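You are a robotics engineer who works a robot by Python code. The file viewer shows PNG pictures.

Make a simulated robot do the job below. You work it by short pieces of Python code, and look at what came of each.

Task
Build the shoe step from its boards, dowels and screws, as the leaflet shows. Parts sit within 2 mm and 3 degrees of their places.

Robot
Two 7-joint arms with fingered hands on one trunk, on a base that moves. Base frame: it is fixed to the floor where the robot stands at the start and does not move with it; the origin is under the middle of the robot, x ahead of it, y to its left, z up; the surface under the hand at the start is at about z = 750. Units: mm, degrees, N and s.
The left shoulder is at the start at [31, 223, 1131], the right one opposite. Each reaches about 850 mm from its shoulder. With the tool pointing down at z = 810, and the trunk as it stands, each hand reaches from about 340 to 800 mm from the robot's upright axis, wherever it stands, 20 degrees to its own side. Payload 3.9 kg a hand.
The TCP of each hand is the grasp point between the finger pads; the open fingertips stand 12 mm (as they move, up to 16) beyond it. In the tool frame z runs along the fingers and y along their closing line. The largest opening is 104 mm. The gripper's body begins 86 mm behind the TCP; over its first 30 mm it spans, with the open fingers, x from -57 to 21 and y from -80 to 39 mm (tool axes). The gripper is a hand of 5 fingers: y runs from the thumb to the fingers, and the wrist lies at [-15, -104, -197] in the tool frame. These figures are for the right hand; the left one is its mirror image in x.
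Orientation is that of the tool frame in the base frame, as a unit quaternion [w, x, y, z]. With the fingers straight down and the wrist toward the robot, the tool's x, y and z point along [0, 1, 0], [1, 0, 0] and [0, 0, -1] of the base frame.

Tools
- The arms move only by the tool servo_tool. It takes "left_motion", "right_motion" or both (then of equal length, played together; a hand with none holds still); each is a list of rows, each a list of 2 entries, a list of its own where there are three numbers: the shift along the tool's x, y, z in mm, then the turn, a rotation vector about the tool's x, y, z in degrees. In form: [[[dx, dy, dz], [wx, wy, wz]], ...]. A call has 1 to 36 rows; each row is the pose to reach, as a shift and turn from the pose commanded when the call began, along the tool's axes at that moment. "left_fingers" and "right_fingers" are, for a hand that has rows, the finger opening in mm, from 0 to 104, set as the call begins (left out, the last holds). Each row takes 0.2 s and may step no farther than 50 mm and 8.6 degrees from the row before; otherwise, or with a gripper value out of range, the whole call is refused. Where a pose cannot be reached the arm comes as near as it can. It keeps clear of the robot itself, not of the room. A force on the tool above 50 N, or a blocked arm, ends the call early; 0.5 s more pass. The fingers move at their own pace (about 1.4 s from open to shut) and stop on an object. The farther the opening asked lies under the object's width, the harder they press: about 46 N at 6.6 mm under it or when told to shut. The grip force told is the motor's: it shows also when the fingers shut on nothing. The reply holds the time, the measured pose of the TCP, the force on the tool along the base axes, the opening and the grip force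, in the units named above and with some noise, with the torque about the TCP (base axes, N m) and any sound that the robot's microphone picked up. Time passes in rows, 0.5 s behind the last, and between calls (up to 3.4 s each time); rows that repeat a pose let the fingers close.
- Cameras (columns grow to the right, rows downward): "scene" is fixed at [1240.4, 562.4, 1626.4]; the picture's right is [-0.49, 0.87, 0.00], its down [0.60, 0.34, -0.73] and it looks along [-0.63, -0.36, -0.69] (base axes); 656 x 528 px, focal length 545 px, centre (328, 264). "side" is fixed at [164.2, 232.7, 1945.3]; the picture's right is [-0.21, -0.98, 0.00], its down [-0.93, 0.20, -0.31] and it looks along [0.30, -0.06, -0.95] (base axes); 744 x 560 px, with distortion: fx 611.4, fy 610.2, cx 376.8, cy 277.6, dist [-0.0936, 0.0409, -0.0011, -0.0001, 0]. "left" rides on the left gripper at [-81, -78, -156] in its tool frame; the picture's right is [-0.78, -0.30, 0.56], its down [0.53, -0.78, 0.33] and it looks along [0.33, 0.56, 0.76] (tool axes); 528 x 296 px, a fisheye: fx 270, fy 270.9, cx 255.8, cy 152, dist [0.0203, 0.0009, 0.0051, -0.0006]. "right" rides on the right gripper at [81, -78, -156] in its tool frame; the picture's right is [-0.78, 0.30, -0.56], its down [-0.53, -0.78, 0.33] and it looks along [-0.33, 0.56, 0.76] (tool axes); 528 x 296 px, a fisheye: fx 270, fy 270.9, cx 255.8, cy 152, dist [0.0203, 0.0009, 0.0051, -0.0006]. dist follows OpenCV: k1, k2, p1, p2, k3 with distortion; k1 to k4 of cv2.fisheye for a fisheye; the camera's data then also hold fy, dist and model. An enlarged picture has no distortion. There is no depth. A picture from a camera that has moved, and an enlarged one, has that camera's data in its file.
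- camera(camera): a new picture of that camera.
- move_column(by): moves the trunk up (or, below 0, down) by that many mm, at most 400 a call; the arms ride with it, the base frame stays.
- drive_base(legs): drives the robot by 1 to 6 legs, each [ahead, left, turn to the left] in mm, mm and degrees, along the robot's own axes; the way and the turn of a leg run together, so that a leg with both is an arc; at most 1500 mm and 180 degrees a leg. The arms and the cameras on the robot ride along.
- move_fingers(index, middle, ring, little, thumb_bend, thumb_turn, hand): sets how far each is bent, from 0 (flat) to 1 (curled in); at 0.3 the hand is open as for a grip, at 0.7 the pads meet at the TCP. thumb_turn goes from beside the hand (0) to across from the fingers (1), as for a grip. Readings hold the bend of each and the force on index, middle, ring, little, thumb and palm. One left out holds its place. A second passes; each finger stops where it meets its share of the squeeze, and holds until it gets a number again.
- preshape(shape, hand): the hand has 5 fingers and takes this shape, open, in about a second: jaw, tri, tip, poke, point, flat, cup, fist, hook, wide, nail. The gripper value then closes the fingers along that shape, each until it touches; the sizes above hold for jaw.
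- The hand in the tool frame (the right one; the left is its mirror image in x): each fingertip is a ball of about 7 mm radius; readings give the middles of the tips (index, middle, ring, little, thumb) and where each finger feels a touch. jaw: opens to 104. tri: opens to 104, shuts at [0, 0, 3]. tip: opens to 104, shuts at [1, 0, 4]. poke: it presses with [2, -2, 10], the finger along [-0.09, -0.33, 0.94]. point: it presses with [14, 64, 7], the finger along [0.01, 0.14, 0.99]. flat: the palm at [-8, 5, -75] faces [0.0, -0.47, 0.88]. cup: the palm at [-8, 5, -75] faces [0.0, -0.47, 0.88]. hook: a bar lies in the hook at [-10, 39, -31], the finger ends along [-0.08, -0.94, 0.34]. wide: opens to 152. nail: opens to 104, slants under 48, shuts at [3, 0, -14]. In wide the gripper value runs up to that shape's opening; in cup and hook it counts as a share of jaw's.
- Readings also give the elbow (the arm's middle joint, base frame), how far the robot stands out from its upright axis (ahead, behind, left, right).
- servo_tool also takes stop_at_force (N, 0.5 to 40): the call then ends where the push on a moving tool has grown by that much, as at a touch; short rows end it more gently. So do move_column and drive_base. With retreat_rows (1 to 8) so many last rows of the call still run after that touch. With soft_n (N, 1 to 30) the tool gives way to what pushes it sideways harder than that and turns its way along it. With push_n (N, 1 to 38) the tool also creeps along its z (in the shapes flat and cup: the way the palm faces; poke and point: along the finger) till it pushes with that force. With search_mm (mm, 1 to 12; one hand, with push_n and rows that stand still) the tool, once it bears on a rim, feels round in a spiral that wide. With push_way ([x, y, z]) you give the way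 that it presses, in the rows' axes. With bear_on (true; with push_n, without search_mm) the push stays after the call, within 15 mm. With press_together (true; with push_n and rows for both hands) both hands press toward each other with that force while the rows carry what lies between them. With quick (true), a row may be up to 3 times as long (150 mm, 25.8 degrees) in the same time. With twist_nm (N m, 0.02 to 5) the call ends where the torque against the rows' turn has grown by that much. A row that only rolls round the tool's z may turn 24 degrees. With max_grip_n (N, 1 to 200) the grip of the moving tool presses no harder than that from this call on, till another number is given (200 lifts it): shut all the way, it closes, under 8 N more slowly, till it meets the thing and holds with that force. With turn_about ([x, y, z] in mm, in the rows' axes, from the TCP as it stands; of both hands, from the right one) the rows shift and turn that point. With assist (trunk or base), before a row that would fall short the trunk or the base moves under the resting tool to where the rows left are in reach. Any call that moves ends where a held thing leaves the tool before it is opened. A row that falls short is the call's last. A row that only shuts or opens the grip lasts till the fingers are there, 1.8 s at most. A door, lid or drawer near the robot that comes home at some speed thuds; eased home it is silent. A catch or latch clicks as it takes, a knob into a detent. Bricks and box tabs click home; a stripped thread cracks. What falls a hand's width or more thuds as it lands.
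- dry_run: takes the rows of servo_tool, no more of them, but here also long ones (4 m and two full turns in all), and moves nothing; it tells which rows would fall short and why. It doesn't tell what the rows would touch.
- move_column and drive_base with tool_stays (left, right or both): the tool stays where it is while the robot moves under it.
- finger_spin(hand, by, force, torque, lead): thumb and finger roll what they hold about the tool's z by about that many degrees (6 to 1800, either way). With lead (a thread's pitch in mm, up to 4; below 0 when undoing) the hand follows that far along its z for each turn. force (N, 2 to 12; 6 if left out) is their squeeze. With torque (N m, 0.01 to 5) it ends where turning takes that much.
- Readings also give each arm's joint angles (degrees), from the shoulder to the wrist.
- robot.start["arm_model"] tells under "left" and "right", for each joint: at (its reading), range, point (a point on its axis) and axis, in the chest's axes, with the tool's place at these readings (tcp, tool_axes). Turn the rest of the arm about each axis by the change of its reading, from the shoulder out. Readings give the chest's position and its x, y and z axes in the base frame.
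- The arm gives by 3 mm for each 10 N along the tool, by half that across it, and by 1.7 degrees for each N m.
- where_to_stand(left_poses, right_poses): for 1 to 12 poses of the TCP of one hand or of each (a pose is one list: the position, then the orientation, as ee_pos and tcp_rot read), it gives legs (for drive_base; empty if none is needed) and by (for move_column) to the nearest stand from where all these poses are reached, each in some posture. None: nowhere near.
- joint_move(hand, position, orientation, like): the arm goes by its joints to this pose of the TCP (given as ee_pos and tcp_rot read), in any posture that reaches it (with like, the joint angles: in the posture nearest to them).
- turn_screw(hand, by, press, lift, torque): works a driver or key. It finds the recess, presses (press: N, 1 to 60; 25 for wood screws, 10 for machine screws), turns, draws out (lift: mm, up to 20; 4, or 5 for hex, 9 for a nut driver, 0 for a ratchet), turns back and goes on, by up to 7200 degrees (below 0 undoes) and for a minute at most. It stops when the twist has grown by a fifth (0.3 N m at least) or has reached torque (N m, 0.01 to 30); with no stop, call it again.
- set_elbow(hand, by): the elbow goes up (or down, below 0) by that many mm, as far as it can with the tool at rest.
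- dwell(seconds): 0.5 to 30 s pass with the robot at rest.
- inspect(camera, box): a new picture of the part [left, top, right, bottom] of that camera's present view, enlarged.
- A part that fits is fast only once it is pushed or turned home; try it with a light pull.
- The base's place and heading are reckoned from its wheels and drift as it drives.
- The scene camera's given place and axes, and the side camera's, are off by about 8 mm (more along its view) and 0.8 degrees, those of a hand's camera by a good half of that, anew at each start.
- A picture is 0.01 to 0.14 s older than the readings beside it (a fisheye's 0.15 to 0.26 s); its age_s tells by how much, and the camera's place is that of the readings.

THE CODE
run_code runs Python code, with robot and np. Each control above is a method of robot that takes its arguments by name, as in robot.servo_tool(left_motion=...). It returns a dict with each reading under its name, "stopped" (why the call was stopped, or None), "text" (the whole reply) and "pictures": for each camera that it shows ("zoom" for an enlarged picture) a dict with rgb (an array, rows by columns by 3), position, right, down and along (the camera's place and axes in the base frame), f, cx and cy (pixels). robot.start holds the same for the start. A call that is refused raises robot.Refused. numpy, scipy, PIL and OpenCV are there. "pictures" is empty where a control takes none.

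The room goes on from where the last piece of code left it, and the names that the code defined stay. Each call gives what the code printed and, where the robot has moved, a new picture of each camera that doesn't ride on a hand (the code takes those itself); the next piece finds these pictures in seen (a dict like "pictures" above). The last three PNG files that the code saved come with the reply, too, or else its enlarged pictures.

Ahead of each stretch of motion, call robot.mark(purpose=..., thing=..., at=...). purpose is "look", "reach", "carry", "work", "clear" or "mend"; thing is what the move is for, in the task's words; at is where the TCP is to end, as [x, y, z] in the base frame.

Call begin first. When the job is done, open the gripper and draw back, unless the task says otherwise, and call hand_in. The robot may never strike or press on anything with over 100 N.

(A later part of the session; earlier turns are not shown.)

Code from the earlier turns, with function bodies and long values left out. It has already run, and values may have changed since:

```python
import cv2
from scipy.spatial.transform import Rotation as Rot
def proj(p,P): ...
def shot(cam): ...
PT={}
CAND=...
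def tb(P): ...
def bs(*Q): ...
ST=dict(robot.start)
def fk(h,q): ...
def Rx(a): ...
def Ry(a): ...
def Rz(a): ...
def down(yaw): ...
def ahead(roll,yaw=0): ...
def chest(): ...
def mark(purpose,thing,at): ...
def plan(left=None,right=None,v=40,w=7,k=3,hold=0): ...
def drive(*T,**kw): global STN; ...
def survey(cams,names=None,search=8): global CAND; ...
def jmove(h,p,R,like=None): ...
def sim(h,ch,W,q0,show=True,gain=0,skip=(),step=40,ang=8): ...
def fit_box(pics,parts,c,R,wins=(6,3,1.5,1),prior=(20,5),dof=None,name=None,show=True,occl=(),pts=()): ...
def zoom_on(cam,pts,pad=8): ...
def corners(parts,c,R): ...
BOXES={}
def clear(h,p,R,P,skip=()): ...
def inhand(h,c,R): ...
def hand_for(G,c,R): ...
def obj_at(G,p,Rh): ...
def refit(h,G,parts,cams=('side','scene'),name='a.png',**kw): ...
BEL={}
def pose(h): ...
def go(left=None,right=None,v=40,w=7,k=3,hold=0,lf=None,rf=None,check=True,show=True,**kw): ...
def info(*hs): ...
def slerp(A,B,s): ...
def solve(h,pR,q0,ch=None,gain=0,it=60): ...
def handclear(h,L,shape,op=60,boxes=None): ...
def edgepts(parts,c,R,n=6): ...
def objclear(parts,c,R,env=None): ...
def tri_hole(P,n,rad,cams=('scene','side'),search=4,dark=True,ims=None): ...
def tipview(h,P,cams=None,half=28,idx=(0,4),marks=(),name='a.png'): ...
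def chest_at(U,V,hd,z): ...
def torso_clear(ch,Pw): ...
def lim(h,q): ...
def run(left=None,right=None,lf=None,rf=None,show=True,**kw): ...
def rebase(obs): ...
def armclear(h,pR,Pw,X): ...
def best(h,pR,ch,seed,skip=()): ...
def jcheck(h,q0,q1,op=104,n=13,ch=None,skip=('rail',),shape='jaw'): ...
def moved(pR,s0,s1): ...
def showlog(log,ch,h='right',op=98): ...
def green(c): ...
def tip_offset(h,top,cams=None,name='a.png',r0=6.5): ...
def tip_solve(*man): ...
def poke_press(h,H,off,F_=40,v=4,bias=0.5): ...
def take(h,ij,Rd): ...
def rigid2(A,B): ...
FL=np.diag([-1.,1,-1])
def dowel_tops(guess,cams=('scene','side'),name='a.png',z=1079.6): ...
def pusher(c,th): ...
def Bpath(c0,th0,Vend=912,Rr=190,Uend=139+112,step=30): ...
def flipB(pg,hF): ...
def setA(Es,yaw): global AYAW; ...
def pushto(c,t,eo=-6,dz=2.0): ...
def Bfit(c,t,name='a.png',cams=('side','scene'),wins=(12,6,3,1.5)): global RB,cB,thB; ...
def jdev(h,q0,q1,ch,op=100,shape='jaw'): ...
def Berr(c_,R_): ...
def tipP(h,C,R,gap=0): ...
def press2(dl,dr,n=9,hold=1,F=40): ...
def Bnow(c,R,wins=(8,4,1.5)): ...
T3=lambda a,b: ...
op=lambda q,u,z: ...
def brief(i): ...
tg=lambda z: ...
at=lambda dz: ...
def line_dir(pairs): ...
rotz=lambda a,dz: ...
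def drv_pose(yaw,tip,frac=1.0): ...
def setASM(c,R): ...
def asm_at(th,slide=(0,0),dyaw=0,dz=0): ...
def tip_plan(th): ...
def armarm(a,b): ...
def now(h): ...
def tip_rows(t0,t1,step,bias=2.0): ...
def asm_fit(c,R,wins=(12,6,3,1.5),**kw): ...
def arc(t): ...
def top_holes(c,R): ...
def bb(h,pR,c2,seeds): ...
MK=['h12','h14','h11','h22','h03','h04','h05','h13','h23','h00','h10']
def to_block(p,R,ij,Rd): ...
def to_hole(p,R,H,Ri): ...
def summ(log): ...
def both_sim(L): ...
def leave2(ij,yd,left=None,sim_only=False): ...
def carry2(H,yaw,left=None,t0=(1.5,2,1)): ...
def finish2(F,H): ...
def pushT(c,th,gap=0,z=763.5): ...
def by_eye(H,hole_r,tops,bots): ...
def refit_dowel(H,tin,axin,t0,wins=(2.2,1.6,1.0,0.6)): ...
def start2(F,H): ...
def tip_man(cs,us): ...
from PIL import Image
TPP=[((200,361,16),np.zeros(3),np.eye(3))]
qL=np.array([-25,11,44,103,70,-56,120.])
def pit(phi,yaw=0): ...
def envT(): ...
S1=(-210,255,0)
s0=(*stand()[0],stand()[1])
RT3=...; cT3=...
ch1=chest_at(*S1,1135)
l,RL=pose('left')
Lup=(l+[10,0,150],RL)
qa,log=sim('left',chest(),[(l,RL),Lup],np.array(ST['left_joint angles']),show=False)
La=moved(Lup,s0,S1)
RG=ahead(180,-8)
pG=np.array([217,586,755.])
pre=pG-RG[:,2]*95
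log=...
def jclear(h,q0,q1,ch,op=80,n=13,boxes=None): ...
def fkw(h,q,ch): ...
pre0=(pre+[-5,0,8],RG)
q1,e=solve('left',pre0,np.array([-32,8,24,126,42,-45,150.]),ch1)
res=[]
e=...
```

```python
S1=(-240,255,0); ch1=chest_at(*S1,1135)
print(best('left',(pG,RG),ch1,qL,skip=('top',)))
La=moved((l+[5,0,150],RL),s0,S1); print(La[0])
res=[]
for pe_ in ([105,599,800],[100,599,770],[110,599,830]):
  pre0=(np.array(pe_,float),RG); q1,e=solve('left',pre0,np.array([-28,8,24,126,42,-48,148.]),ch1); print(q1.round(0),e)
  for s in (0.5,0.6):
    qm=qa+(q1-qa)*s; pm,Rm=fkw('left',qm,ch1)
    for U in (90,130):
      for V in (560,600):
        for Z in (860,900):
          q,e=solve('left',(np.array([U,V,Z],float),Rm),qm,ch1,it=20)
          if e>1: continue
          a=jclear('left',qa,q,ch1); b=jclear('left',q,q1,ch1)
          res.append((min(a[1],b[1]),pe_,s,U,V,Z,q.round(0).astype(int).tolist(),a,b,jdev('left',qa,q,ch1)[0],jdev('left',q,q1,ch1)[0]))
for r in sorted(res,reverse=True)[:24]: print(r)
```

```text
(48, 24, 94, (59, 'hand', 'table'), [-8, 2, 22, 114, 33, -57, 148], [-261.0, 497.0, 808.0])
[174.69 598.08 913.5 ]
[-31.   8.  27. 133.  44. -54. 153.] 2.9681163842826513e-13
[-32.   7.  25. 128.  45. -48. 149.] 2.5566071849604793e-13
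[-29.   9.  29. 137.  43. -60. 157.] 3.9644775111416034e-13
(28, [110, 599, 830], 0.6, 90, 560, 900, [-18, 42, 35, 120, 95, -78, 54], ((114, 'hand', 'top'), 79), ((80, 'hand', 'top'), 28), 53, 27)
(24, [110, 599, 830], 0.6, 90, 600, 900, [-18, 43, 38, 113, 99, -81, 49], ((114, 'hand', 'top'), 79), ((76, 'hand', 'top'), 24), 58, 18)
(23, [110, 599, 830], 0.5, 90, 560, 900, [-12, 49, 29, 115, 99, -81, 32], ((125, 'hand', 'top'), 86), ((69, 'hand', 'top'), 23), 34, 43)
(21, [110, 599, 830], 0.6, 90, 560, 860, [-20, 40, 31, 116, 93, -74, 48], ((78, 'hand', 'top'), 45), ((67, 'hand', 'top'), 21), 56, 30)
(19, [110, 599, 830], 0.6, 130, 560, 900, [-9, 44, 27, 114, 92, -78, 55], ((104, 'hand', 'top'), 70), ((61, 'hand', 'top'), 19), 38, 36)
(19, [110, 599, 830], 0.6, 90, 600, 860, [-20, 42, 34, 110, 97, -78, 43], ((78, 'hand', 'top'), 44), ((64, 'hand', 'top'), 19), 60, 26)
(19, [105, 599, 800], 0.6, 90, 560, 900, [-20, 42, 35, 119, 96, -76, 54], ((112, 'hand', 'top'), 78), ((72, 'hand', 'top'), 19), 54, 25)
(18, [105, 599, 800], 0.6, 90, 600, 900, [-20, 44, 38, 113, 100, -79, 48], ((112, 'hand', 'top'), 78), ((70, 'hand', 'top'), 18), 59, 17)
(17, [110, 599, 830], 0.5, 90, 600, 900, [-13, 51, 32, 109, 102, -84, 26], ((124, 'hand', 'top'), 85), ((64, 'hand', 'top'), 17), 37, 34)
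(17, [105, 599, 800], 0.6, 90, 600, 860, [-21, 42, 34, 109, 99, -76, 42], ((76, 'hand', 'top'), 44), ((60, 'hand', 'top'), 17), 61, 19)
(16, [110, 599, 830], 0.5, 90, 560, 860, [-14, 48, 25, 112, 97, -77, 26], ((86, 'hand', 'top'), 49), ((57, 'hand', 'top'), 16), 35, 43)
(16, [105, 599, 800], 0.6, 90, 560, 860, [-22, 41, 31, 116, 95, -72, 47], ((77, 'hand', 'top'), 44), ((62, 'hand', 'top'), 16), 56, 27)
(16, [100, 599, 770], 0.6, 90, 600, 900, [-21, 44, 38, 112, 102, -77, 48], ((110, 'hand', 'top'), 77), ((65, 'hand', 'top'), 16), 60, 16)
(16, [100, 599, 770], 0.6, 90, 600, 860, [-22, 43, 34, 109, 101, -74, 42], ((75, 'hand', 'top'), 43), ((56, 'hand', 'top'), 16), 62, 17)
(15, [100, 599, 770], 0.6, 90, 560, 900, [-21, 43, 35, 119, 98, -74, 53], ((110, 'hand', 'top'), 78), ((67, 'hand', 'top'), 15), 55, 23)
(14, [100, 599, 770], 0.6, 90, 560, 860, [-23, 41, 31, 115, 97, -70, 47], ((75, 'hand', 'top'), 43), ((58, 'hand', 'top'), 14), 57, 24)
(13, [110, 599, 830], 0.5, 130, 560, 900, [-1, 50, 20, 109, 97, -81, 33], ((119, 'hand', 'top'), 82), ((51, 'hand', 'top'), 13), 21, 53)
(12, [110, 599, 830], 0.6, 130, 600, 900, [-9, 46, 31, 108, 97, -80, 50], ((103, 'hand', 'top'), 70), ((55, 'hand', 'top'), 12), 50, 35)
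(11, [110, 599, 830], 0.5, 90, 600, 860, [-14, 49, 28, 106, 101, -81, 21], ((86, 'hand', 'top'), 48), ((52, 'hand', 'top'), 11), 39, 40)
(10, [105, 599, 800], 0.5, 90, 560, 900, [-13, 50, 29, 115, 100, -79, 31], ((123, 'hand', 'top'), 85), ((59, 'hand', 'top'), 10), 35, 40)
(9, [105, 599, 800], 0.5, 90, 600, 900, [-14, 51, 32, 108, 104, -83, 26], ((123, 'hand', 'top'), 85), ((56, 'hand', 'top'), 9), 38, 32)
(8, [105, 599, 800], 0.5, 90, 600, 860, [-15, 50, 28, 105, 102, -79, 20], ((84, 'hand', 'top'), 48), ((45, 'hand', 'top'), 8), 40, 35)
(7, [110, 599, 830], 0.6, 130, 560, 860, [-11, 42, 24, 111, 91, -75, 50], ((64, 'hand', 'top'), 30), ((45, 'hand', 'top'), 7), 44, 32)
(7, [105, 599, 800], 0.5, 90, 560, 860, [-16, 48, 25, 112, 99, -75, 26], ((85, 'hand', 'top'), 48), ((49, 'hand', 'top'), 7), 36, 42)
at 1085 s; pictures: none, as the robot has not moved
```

```python
print({k:v for k,v in ST.items() if 'stands' in k or 'ahead' in k or 'out' in k})
q=shot('scene'); im=cv2.resize(q['rgb'],None,fx=1.6,fy=1.6,interpolation=cv2.INTER_CUBIC).copy()
for U,col in ((-39,(0,255,0)),(-240,(255,0,0))):
    th=np.linspace(0,2*np.pi,80); X=np.c_[U+380*np.cos(th),255+340*np.sin(th),0*th]
    for u in proj(q,bs(X)): cv2.circle(im,(int(u[0]*1.6),int(u[1]*1.6)),2,col,-1)
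Image.fromarray(im).save('a.png')
```

```text
{'stands out': [478.0, 393.0, 578.0, 559.0], "left joints allow a turn about the tool's z of": [120.0, -160.0], "right joints allow a turn about the tool's z of": [150.0, -180.0]}
at 1087 s; pictures: a.png
```

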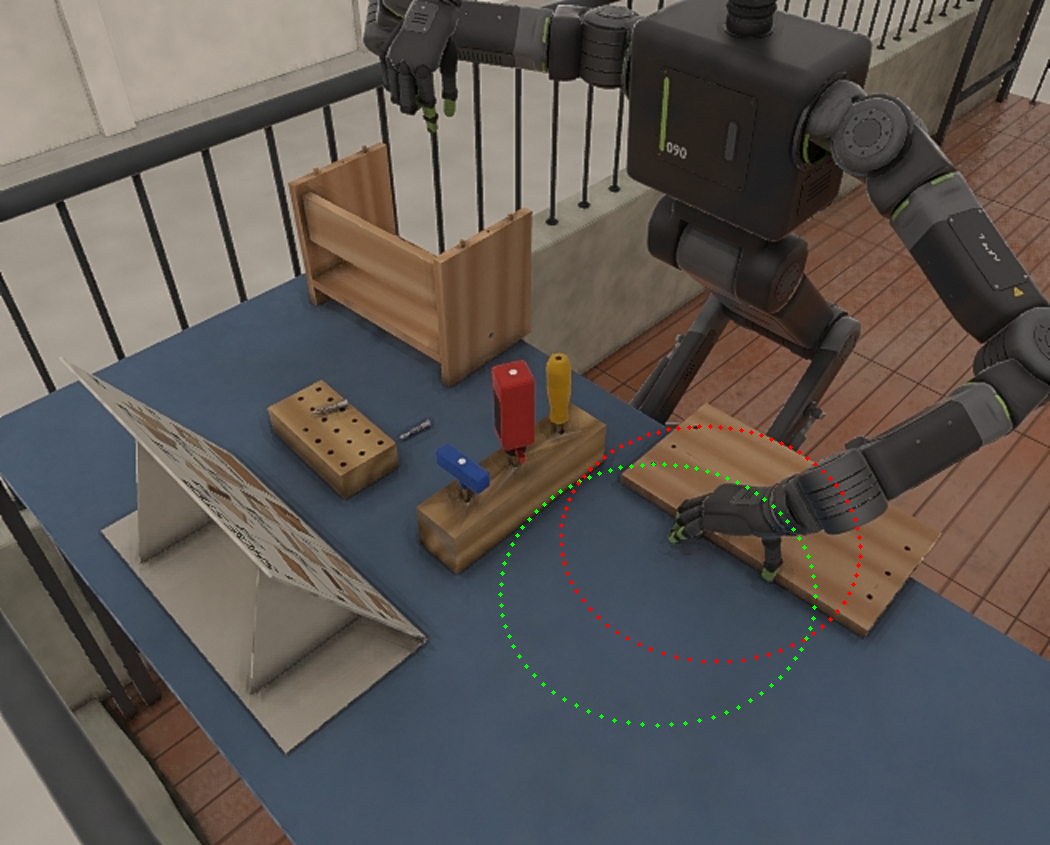

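```python
l,RL=pose('left')
mark('work','top board',l+[-9,0,0])
go(left=[(l+[-9,0,0],RL)],v=5,k=1,hold=1,show=False)
mark('reach','top board',[217,586,755])
go(left=[(l+[0,0,8],RL),(l+[0,0,40],RL),(l+[0,0,150],RL)],v=36,k=2)
drive(S1)
survey(('side','scene'),names=MK+['key'])
```

```text
t=1090.0  
left p [372.  588.6 913.5] read-p [-0.8 -2.   0.3] dR [-0.2  0.2  0. ] F [-0.4 -0.2 -0.3] M [-0.   -0.02  0.01] gap 97.6 grip 0.1 ff [0.0, 0.0, 0.0, 0.1, 0.0, 0.0] q [47, 68, -34, 96, 109, -87, -64] elb [  92.  769. 1050.]
t=1092.1  
legs [[-200.5, 6.9, 0.3]] stand (array([-240.08,  253.24]), np.float64(0.46260085681482443))
at 1095 s; pictures: scene, side, a.png
```

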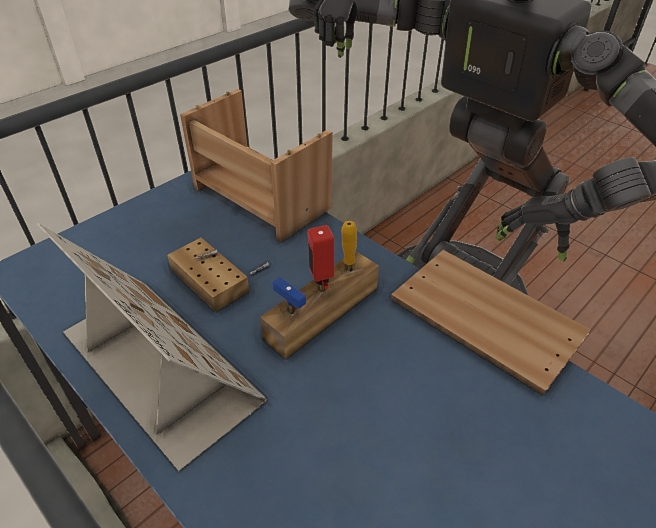

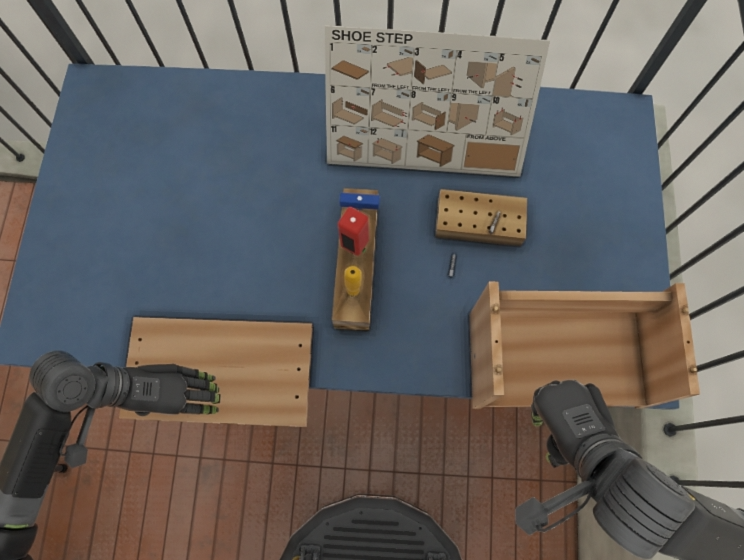

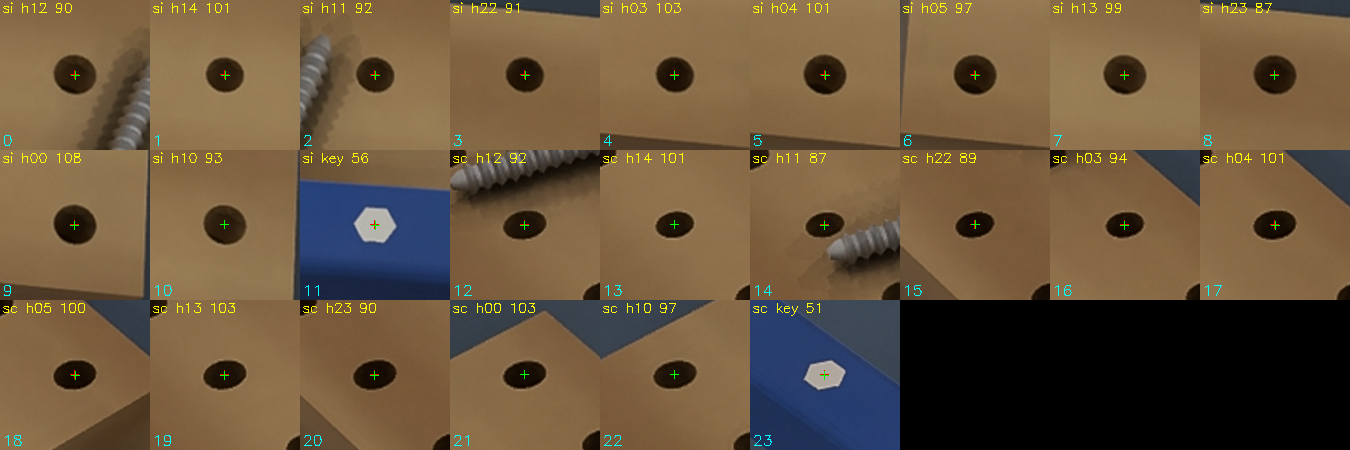

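```python
cT4,RT4=fit_box([zoom_on(k,corners(TPP,cT3+[-9,0,0],RT3)) for k in('side','scene')],TPP,cT3+[-9,0,0],RT3,name='b.png',wins=(6,4,2,1),dof=[1,1,0,0,0,1])
print(np.degrees(np.arctan2(-RT4[0,1],RT4[1,1]))); BOXES['top']=(TPP[0][0],cT4,RT4)
print([k for k in PT if k.startswith('T_')],{k:tb(PT[k]).round(1) for k in PT if k.startswith('T_')})
survey(('right','left'),names=MK+['key'],search=12)
```

```text
fit c [256.55 585.96 758.  ] axes [[-0.9995, -0.0312, 0.0], [-0.0312, 0.9995, 0.0], [0.0, 0.0, -1.0]] n/med [(315, 0.36), (300, 0.09)]
1.788656288421372
['T_l1', 'T_ls', 'T_l2', 'T_r1', 'T_rs', 'T_r2'] {'T_l1': array([416.3, 770.7, 766. ]), 'T_ls': array([370.3, 761.1, 766. ]), 'T_l2': array([318.4, 750.3, 766. ]), 'T_r1': array([481.4, 457.5, 766. ]), 'T_rs': array([435.5, 447.8, 766.1]), 'T_r2': array([383.6, 437.1, 766. ])}
at 1102 s; pictures: b.png, a.png
```

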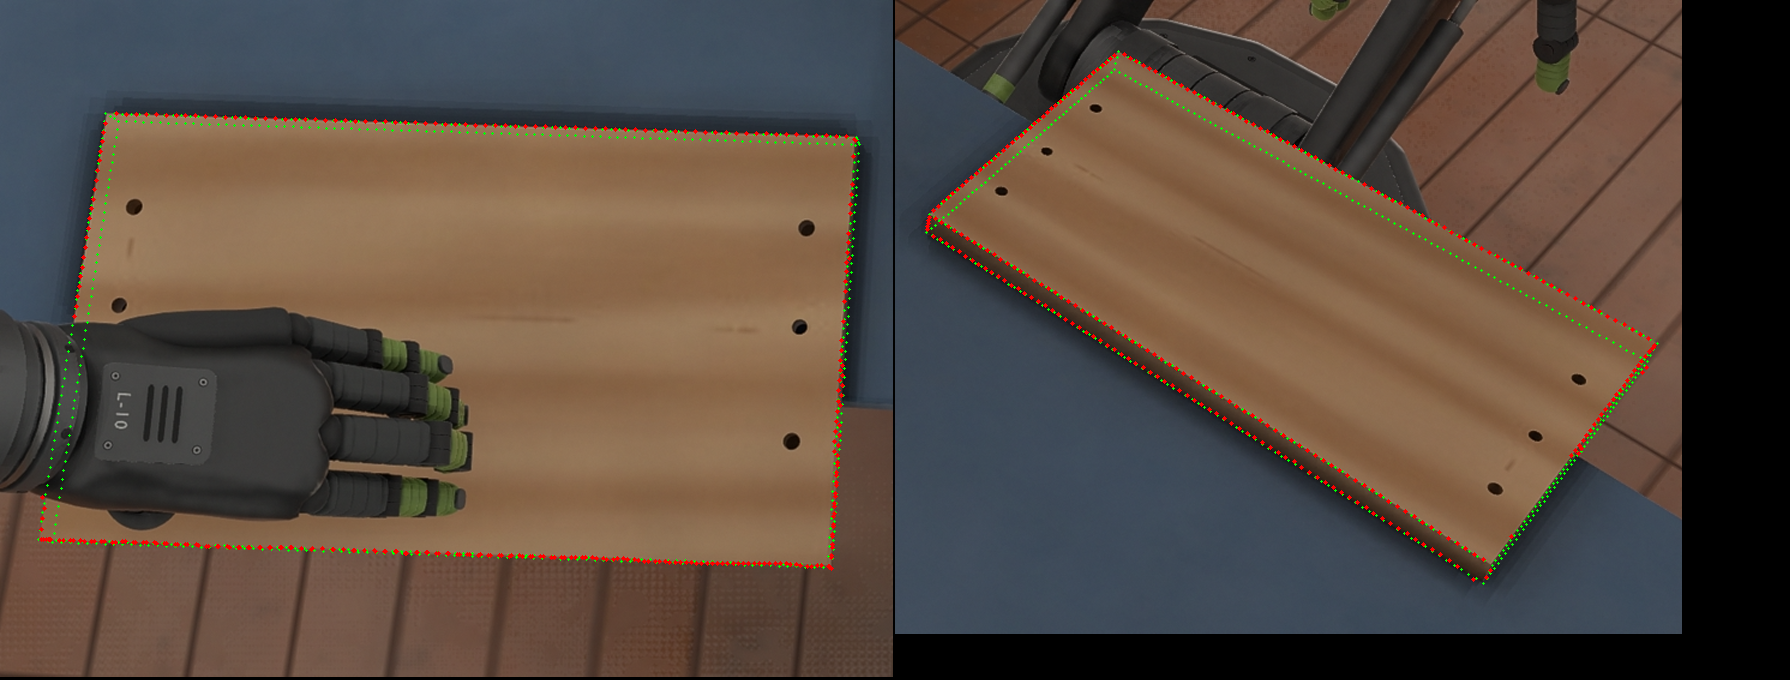

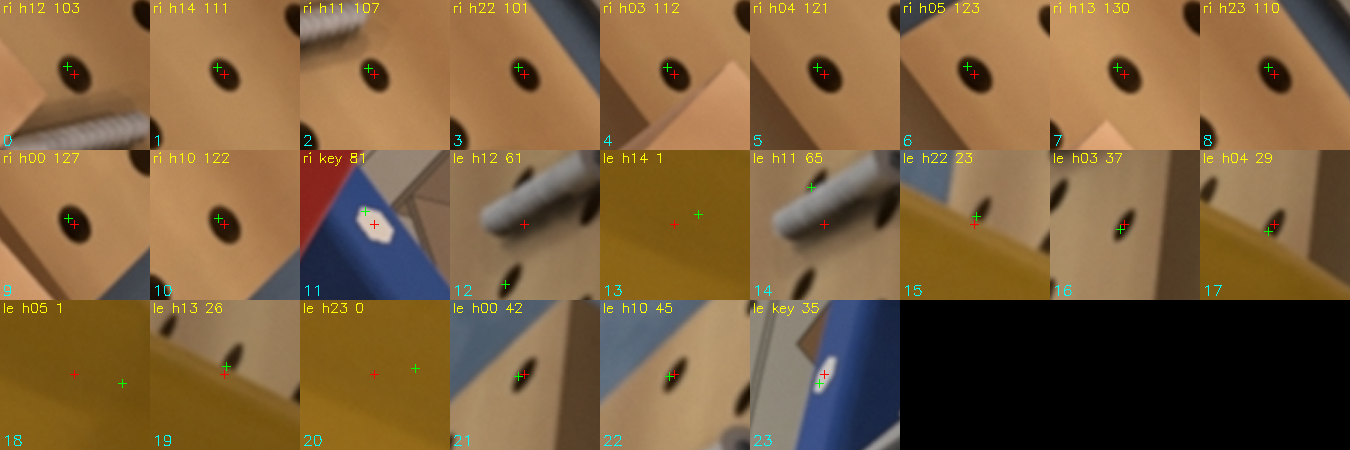

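```python
good=[CAND[i] for i in list(range(12))+[16,21,22,23]]
HB={}
for n,(x,y) in {'T_l1':(-55,160),'T_ls':(-8,160),'T_l2':(45,160),'T_r1':(-55,-160),'T_rs':(-8,-160),'T_r2':(45,-160)}.items():
    X,res,pl=tri_hole(cT4+RT4@[x,y,-8],np.array([0,0,1.]),4,search=3)
    HB[n]=RT4.T@(pl[0]-cT4); print(n,np.round(res,2),[(RT4.T@(a-cT4)).round(1) for a in pl]); PT[n]=bs(pl[0] if n=='T_l2' else np.mean(pl,axis=0))
survey(('left',),names=['T_l1','T_ls','T_l2','T_r1','T_rs','T_r2'],search=8)
```

```text
T_l1 [0.03 0.03] [array([-54.8, 160. ,  -8. ]), array([-55., 160.,  -8.])]
T_ls [0.04 0.04] [array([ -7.9, 159.9,  -8. ]), array([ -8. , 160.1,  -8. ])]
T_l2 [1.83 1.83] [array([ 45.1, 159.9,  -8. ]), array([ 44.1, 164.7,  -8. ])]
T_r1 [0.01 0.01] [array([ -55., -160.,   -8.]), array([ -55.1, -160. ,   -8. ])]
T_rs [0.02 0.02] [array([  -8.1, -160.1,   -8. ]), array([  -8.1, -160. ,   -8. ])]
T_r2 [0.07 0.07] [array([  44.8, -160.1,   -8. ]), array([  45., -160.,   -8.])]
at 1107 s; pictures: a.png
```

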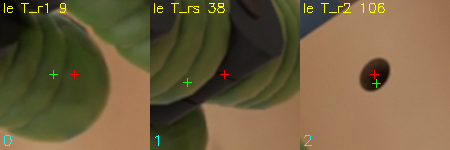

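```python
rebase(good+[CAND[2]]*3); info()
ch1=chest(); qa=np.array(ST['left_joint angles'],float)
pG=np.array([218,586,755.]); RG=ahead(180,-6)
pre0=(np.array([95,599,800.]),RG); q1,e=solve('left',pre0,np.array([-28,8,24,126,42,-48,148.]),ch1); print(q1.round(0),e)
qm=qa+(q1-qa)*0.6; pm,Rm=fkw('left',qm,ch1); pm=np.array([88,570,885.]); qm,e=solve('left',(pm,Rm),qm,ch1,it=20); print(qm.round(0),e)
print(jclear('left',qa,qm,ch1,98),jclear('left',qm,q1,ch1,98),jdev('left',qa,qm,ch1),jdev('left',qm,q1,ch1))
jcheck('left',qm,q1,op=98,ch=ch1,skip=(),n=7)
```

```text
base [ 0.08  2.63 -0.1   0.86] res [0.32 0.3  0.2  0.2  0.19 0.23 0.26 0.17 0.19 0.26 0.18 0.68 0.51 0.89 0.76 0.34 0.17 0.17 0.17] stand (array([-240.68,  257.02]), np.float64(0.3610893418086321))
left p [169.6 602.  913.7] read-p [0. 0. 0.] dR [0. 0. 0.] F [-0.7 -0.4  0. ] M [-0.    0.04  0.  ] gap 97.6 grip 0.1 ff [0.0, 0.0, 0.1, 0.0, 0.0, 0.1] q [47, 68, -34, 96, 109, -87, -64] elb [-112.  783. 1049.]
right p [ 162.6   57.6 1140.4] read-p [0. 0. 0.] dR [0. 0. 0.] F [ 0.4  0.3 -0.7] M [ 0.01 -0.03  0.02] gap 34.1 grip 0.0 ff [0.0, 0.0, 0.0, 0.1, 0.0, 0.0] q [97, 55, -49, 121, 86, -101, 45] elb [  -6. -222. 1156.]
[-32.   5.  26. 134.  41. -53. 153.] 4.168820716912012e-13
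[-21.  42.  34. 117.  97. -74.  49.] 2.1024242512425751e-13
((99, 'hand', 'top'), 60) ((71, 'hand', 'top'), 16) (58, 823, 885) (27, 731, 800)
[ 88. 570. 885.] minz 824 minV 558 elb [-300.  706.  912.] (100, 'hand', 'top') 256
[ 97. 565. 860.] minz 793 minV 546 elb [-317.  679.  894.] (79, 'hand', 'top') 229
[104. 565. 838.] minz 767 minV 542 elb [-334.  650.  880.] (71, 'hand', 'top') 200
[109. 568. 822.] minz 749 minV 546 elb [-350.  619.  870.] (73, 'hand', 'top') 169
[109. 576. 810.] minz 737 minV 558 elb [-365.  586.  863.] (81, 'hand', 'top') 137
[105. 586. 803.] minz 733 minV 561 elb [-378.  553.  860.] (91, 'hand', 'top') 103
[ 95. 599. 800.] minz 732 minV 558 elb [-390.  518.  861.] (102, 'hand', 'top') 69
at 1107 s; pictures: none, as the robot has not moved
```

```python
pre0=(np.array([92,599,812.]),RG); q1,e=solve('left',pre0,np.array([-30,12,26,134,46,-52,149.]),ch1); print(q1.round(0),jclear('left',qm,q1,ch1,98))
mark('reach','top board',pG)
jmove('left',pm,Rm,like=qm)
assert abs(np.array(ST['left_joint angles'])-qm).max()<35
jmove('left',*pre0,like=q1)
```

```text
[-33.   6.  27. 136.  41. -54. 155.] ((74, 'hand', 'top'), 20)
t=1110.4  
left p [ 86.7 569.6 884.5] read-p [0. 0. 0.] dR [0. 0. 0.] F [-0.9 -0.2  0.4] M [0.03 0.01 0.03] gap 97.6 grip 0.0 ff [0.0, 0.0, 0.1, 0.1, 0.0, 0.0] q [-22, 42, 34, 117, 97, -73, 49] elb [-300.  708.  913.]
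t=1113.7  
left p [ 92.4 598.5 812.2] read-p [0. 0. 0.] dR [0. 0. 0.] F [ 0.3  1.1 -0.3] M [-0.01  0.03 -0.02] gap 97.6 grip 0.1 ff [0.0, 0.0, 0.1, 0.0, 0.1, 0.0] q [-33, 6, 27, 136, 41, -54, 155] elb [-391.  523.  863.]
at 1114 s; pictures: scene, side
```

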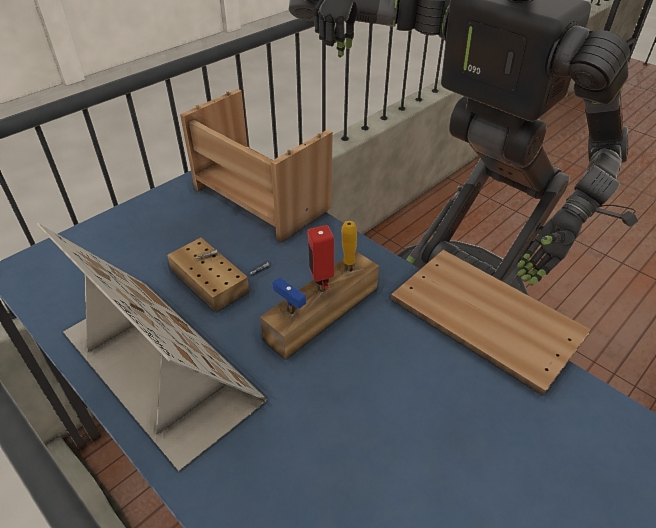

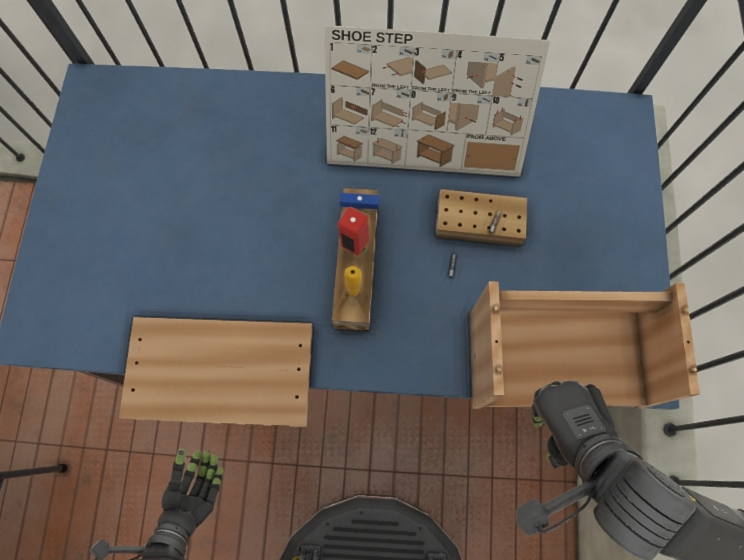

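```python
pG=np.array([217,593,755.])
W=[(np.array([108,600,765.]),RG),(pG-RG[:,2]*75,RG),(pG,RG)]
L=plan(W,None,v=20,k=2); o=both_sim(L); print(handclear('left',L['left'],'jaw',64,{'t':BOXES['top']}))
go(left=W,v=20,k=2,lf=66,hold=1,stop_at_force=None) if False else go(left=W,v=20,k=2,lf=66,hold=1)
print(ST['left_fingertips'])
tipview('left',pG,cams=('side','scene'),half=70,idx=(0,1,2,3,4),marks=[])
```

```text
left ((-21, 'hand', 'top'), 9, np.float64(0.0), [-9, 6, 18, 114, 30, -53, 155], array([-270.,  521.,  813.]))
[47, 41, 38, 32, 25, 20, 20, 20, 20, 17]
t=1118.3  
left p [217. 593. 755.] read-p [0.7 0.8 1.7] dR [-0.2  0.   0.5] F [-1.6 -0.2  0.6] M [ 0.04 -0.02 -0.03] gap 65.1 grip 0.1 ff [0.0, 0.1, 0.0, 0.0, 0.1, 0.0] q [-9, 5, 19, 114, 30, -53, 154] elb [-269.  518.  812.]
[[-6.3, 40.3, 4.1], [11.3, 40.4, 4.0], [27.8, 41.2, 0.8], [42.7, 43.7, -12.1], [-0.7, -40.3, 3.1]]
at 1118 s; pictures: scene, side, a.png
```

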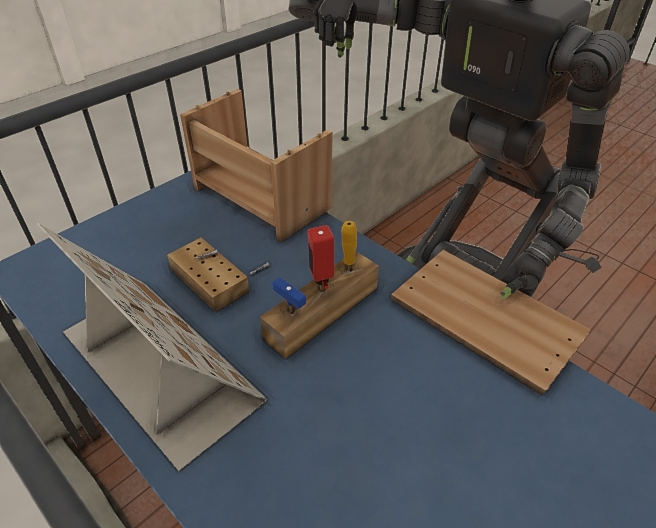

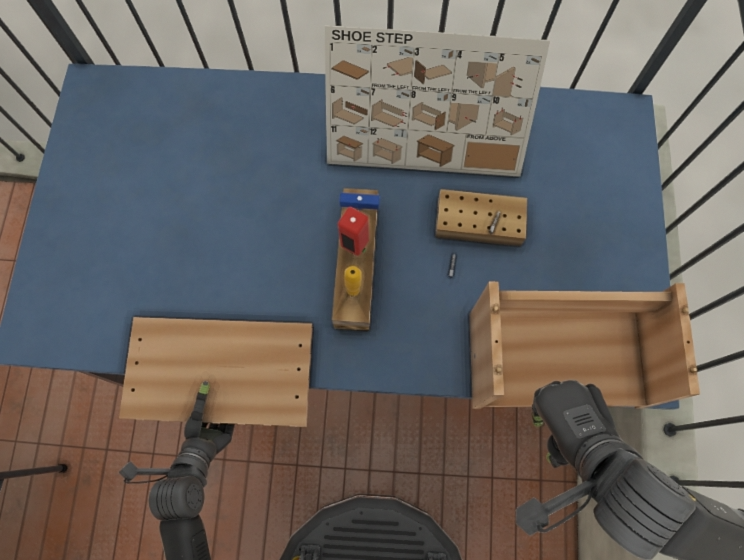

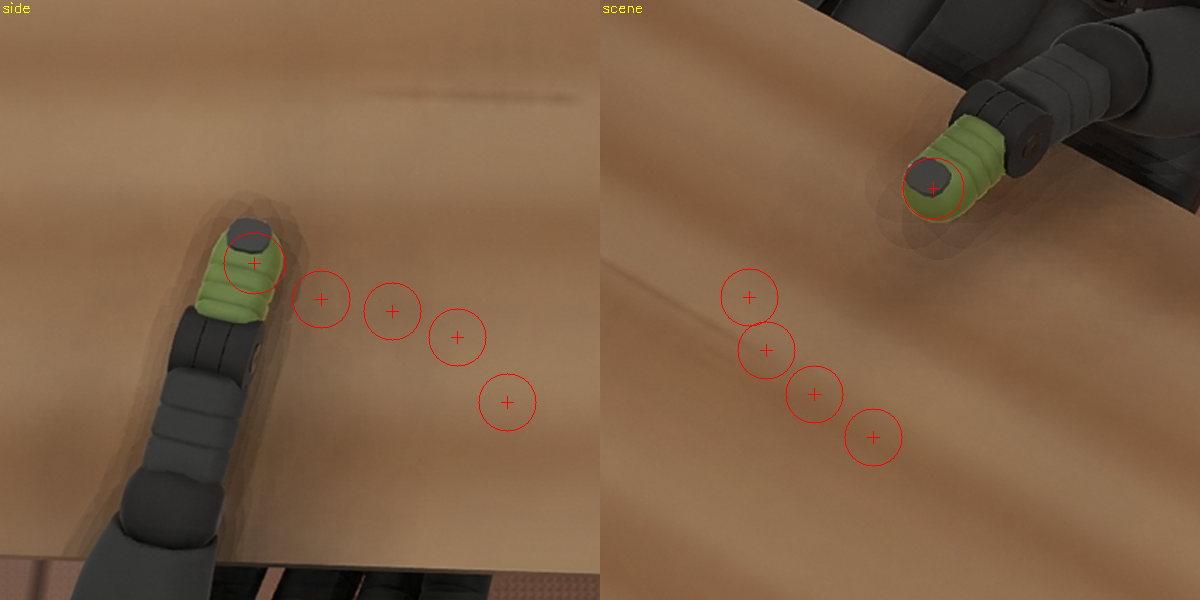

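```python
pG=pG+[4,0,-0.5]
r=run(left=[(pG,RG)]*5,lf=0); BEL['left']=(pG,RG); print(ST['left_fingertips'],ST.get('left_touch'))
GL=inhand('left',cT4,RT4)
mark('carry','top board',[190,340,1000])
go(left=[(pG+[0,0,8],Ry(-2)@RG),(pG+[-6,0,30],Ry(-8)@RG)],v=8,k=1)
c,R,GL=refit('left',GL,TPP); print(Rot.from_matrix(R@FL.T).as_euler('xyz',degrees=True).round(1),ST['left_fingertips'],ST.get('left_touch'))
```

```text
t=1119.7  {'left_mean force': [-0.13, -0.03, -0.03], 'right_mean force': [-0.1, -0.17, 0.09]}
left p [220.9 593.9 753.9] read-p [0. 0. 0.] dR [0. 0. 0.] F [-0.7 -0.6  0.7] M [ 0.01 -0.02  0.03] gap 32.5 grip 0.1 ff [0.0, 0.0, 0.0, 0.0, 0.1, 0.1] q [-9, 6, 18, 113, 30, -53, 155] elb [-267.  521.  812.]
[[-5.2, 20.9, 3.9], [11.1, 20.6, 4.1], [27.8, 21.3, 0.7], [43.3, 22.8, -12.3], [0.0, -24.8, 3.4]] [[-12.3, 50.2, 1.6], None, None, None, [-7.8, -56.2, 1.2]]
t=1122.0  
left p [215.  593.  784.5] read-p [-1.4  1.1 -0.1] dR [-0.3  0.1  0.4] F [ 0.2 -0.6 -7.2] M [ 0.06  0.23 -0.01] gap 7.8 grip 46.7 ff [28.0, 15.4, 5.4, 0.3, 41.4, 0.1] q [-12, 6, 19, 116, 36, -45, 151] elb [-284.  517.  819.]
fit c [252.54 587.26 782.31] axes [[-0.9988, -0.0246, 0.0423], [-0.0292, 0.9933, -0.1121], [-0.0392, -0.1132, -0.9928]] n/med [(299, 0.13), (257, 0.09)]
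in hand [ 1.9  7.4 37.3] moved [-1.4 10.9  1.2] turned [-9.49 -0.21 -7.55]
[-6.4  2.4  1.4] [[-5.7, 14.2, 4.3], [8.1, 13.5, 3.8], [28.3, 10.3, -0.1], [42.2, 7.8, -13.6], [-2.7, -11.1, 2.2]] [[-6.7, 9.4, 5.1], [6.5, 8.6, 5.7], [27.3, 5.1, 1.5], [40.7, 0.8, -12.3], [-2.2, -7.2, 1.2]]
at 1122 s; pictures: scene, side, a.png
```

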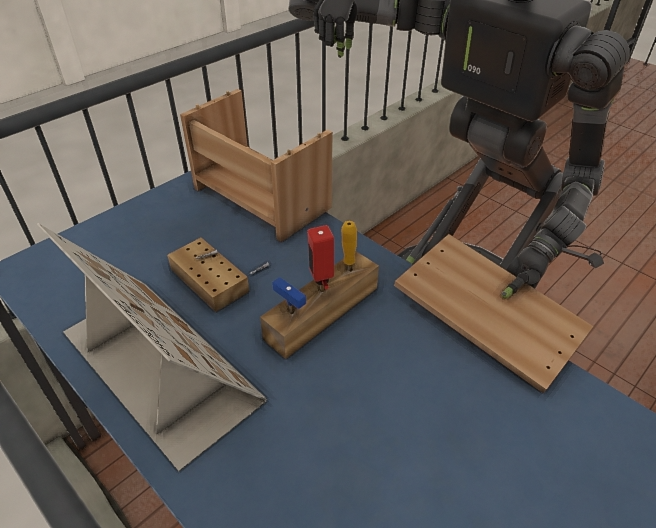

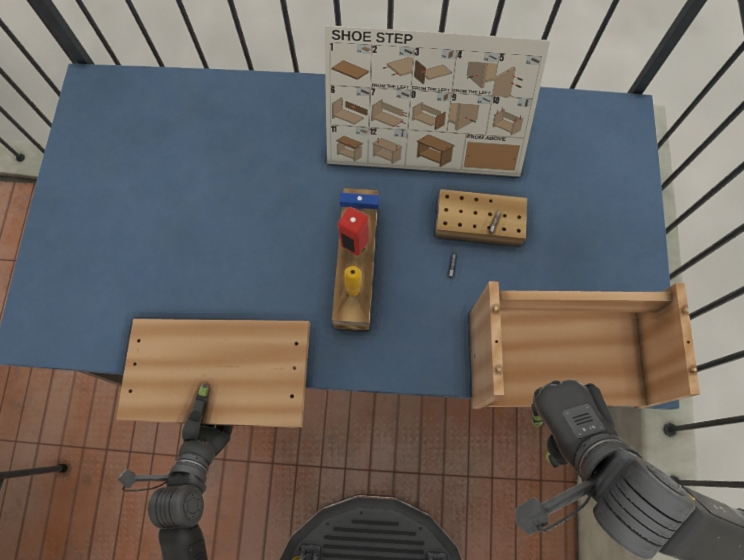

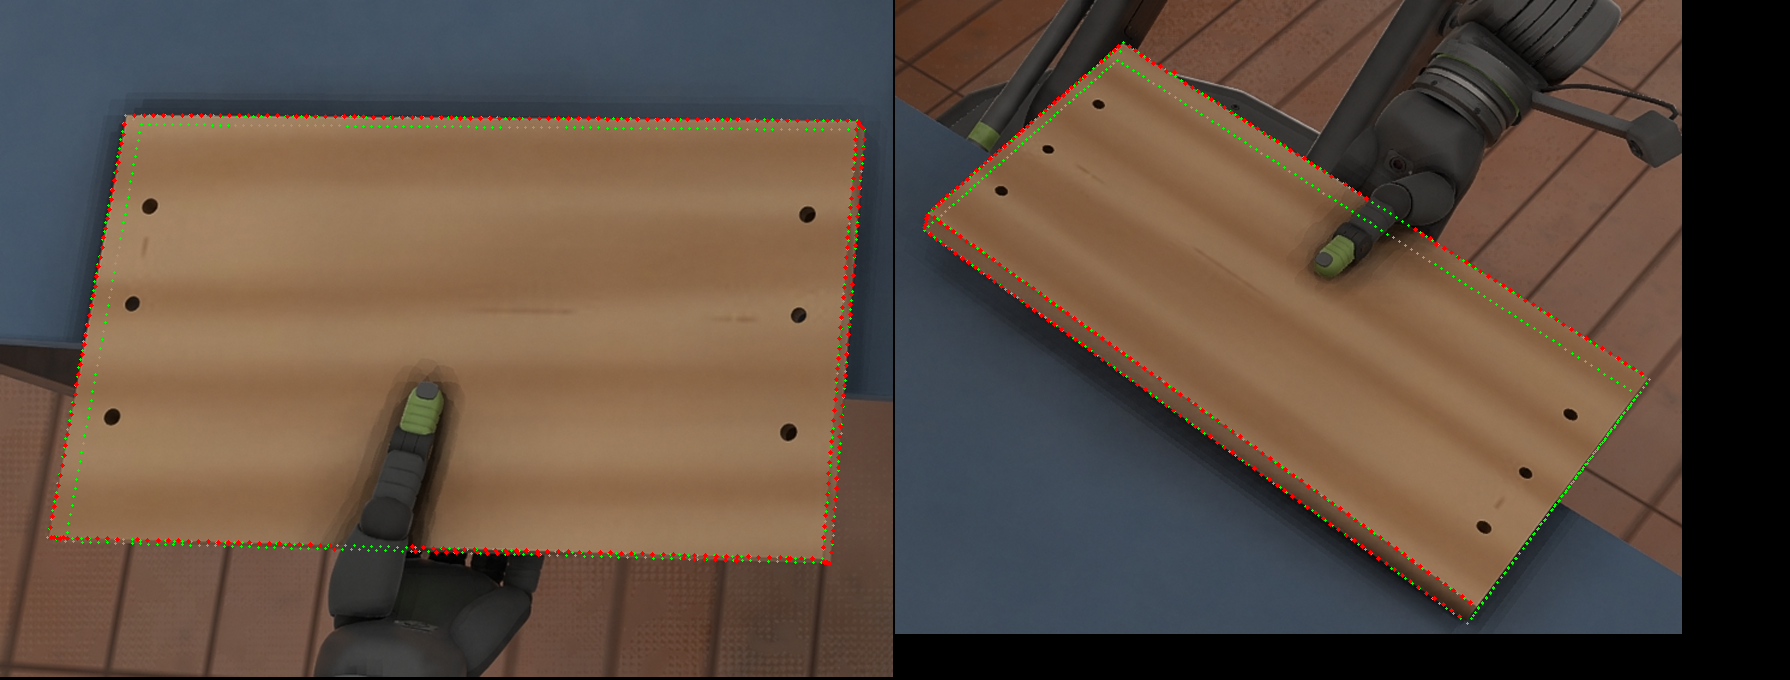

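```python
BOXES.pop('top',None)
cN,RN=c.copy(),R.copy(); l,RL=pose('left')
def board_path(GL,cH,yaw):
    RB=Rz(yaw)@Ry(-90)@FL; pe,Re=hand_for(GL,cH,RB); Re=Re@Rot.from_rotvec([np.radians(-5),0,0]).as_matrix()
    W=[(l+[-4,0,18],Rx(3)@Ry(-10)@RL),(l+[-14,-30,70],slerp(RL,Re,0.35)),(l*0.4+pe*0.6+[-8,0,20],slerp(RL,Re,0.72)),(pe,Re)]
    return W
for yaw in (0,10):
  for cH in ([180,345,1000],[170,360,1000]):
    W=board_path(GL,np.array(cH,float),yaw); L=plan(W,None,v=25,w=5,k=3); o=both_sim(L)
    print(yaw,cH,len(L['left']),min(torso_clear(chest(),x[3]) for x in o['left']),[objclear(TPP,*obj_at(GL,*x),env=envT())[0] for x in L['left']])
    print('   right',best('right',(np.array(cH)+[0,0,140.],down(yaw)),chest(),np.array(ST['right_joint angles'],float)),best('right',(np.array(cH)+[0,0,32.],down(yaw)),chest(),np.array(ST['right_joint angles'],float)))
```

```text
left ((60, 'hand', 'table'), 22, np.float64(0.0), [10, 6, -34, 81, 24, 68, 136], array([-162.,  506.,  812.]))
0 [180, 345, 1000] 20 31 [7, 15, 22, 29, 36, 42, 49, 55, 61, 67, 74, 80, 87, 95, 105, 115, 118, 100, 88, 82]
   right (54, 27, 192, (304, 'hand', 'sdrv'), [136, 5, -98, 95, 95, -83, 90], [36.0, 30.0, 1354.0]) (52, 26, 181, (227, 'hand', 'sdrv'), [124, 4, -101, 104, 80, -81, 102], [77.0, 35.0, 1296.0])
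left ((60, 'hand', 'table'), 22, np.float64(0.0), [8, 8, -33, 84, 24, 68, 137], array([-174.,  518.,  812.]))
0 [170, 360, 1000] 20 39 [7, 15, 22, 29, 36, 42, 49, 55, 61, 67, 74, 80, 87, 95, 105, 115, 125, 116, 105, 100]
   right (50, 25, 189, (311, 'hand', 'sdrv'), [137, 2, -97, 94, 96, -83, 91], [32.0, 45.0, 1358.0]) (50, 25, 172, (235, 'hand', 'sdrv'), [116, 2, -93, 103, 75, -90, 101], [95.0, 45.0, 1258.0])
left ((60, 'hand', 'table'), 22, np.float64(0.0), [8, 0, -28, 80, 20, 70, 131], array([-172.,  473.,  810.]))
10 [180, 345, 1000] 20 1 [7, 15, 23, 31, 39, 47, 54, 61, 67, 73, 80, 86, 93, 100, 109, 118, 117, 98, 86, 79]
   right (62, 31, 196, (303, 'hand', 'sdrv'), [133, 8, -94, 97, 92, -80, 81], [47.0, 11.0, 1339.0]) (60, 30, 185, (225, 'hand', 'sdrv'), [121, 8, -98, 106, 77, -78, 92], [85.0, 13.0, 1279.0])
left ((60, 'hand', 'table'), 22, np.float64(0.0), [6, 2, -27, 83, 21, 69, 131], array([-184.,  484.,  809.]))
10 [170, 360, 1000] 20 8 [7, 15, 23, 31, 39, 47, 54, 61, 67, 73, 80, 86, 93, 100, 109, 118, 127, 113, 102, 96]
   right (56, 28, 193, (309, 'hand', 'sdrv'), [134, 6, -94, 96, 93, -80, 83], [44.0, 25.0, 1344.0]) (54, 27, 176, (233, 'hand', 'sdrv'), [121, 5, -98, 105, 77, -78, 94], [83.0, 30.0, 1284.0])
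at 1122 s; pictures: none, as the robot has not moved
```

```python
cH=np.array([180,360,1005.]); W=board_path(GL,cH,0)
Wr=[(np.array([175,200,1165.]),down(8))]
L=plan(W,Wr,v=25,w=5,k=3); o=both_sim(L)
print([armclear('right',x[:2],x[3],edgepts(TPP,*obj_at(GL,*y[:2]),15))[0] for x,y in zip(o['right'],o['left'])])
mark('carry','top board',W[-1][0])
go(left=W,right=Wr,v=25,w=5,k=3)
print(ST['left_fingertips'],ST.get('left_touch'))
```

```text
left ((60, 'hand', 'table'), 22, np.float64(0.0), [9, 8, -33, 84, 25, 67, 137], array([-165.,  517.,  813.]))
right ((142, 'elbow', 'handrail'), 4, np.float64(0.0), [107, 27, -60, 112, 77, -110, 71], array([  82.,  -94., 1215.]))
arm-arm (315, 'hand', 'hand')
[452, 448, 437, 420, 398, 375, 349, 322, 292, 262, 232, 202, 173, 144, 116, 89, 67, 55, 50, 47]
t=1127.2  
left p [178.6 366.6 967.6] read-p [ 2.1  1.7 -0.5] dR [-0.2  0.   0.1] F [-0.1 -0.5 -8.2] M [ 0.07  0.01 -0.03] gap 6.2 grip 46.1 ff [26.9, 11.5, 5.1, 1.5, 44.8, 0.1] q [11, 10, -36, 84, 29, 69, 134] elb [-158.  531.  814.]
right p [ 175.  200. 1165.] read-p [0.1 0.3 0.1] dR [ 0.1 -0.2 -0.1] F [ 0.1  0.  -0.2] M [ 0.01 -0.01  0.03] gap 34.1 grip 0.0 ff [0.0, 0.0, 0.0, 0.0, 0.1, 0.1] q [117, 30, -72, 112, 84, -100, 73] elb [  57. -112. 1257.]
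[[-5.7, 11.7, 3.9], [13.4, 9.8, 3.6], [26.8, 7.6, -0.2], [42.2, 5.3, -13.8], [-1.4, -12.2, 1.4]] [[-5.6, 8.5, 3.9], [13.6, 5.5, 4.3], [26.6, 2.4, -0.5], [41.5, 0.0, -12.5], [-0.8, -8.0, 0.9]]
at 1127 s; pictures: scene, side
```

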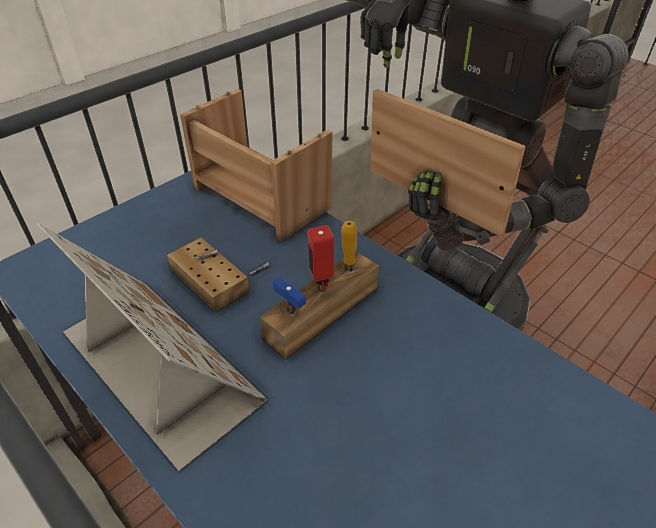

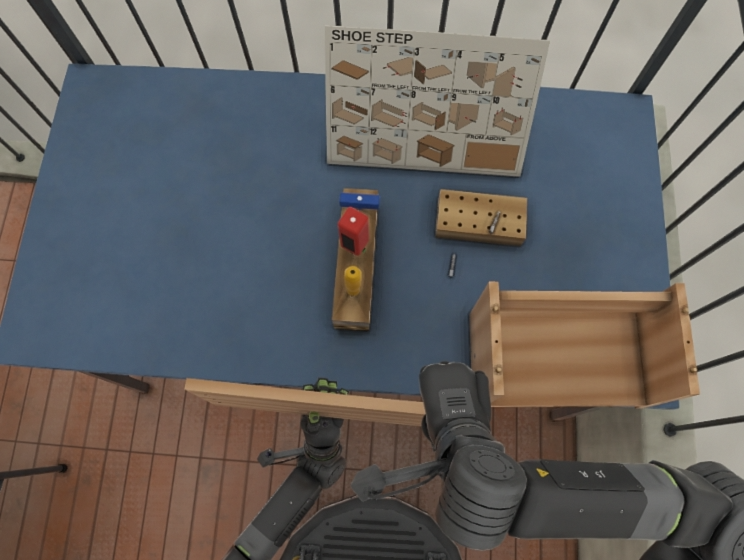

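```python
c,R=obj_at(GL,*pose('left')); R=Ry(-7)@R; c=c+[-5,0,0]
pics=[zoom_on(k,corners(TPP,c,R)) for k in('side','scene')]
c,R=fit_box(pics,TPP,c,R,name='a.png',wins=(16,10,6,3,1.5)); GL=inhand('left',c,R); print(GL[0].round(1))
print(Rot.from_matrix(R@(Ry(-90)@FL).T).as_euler('xyz',degrees=True).round(1))
```

```text
fit c [ 181.5   357.14 1001.67] axes [[-0.0073, 0.0416, -0.9991], [0.0303, 0.9987, 0.0414], [0.9995, -0.03, -0.0086]] n/med [(244, 0.09), (307, 0.09)]
[ 5.3  4.9 34.8]
[ 2.4  0.5 -1.7]
at 1127 s; pictures: a.png
```

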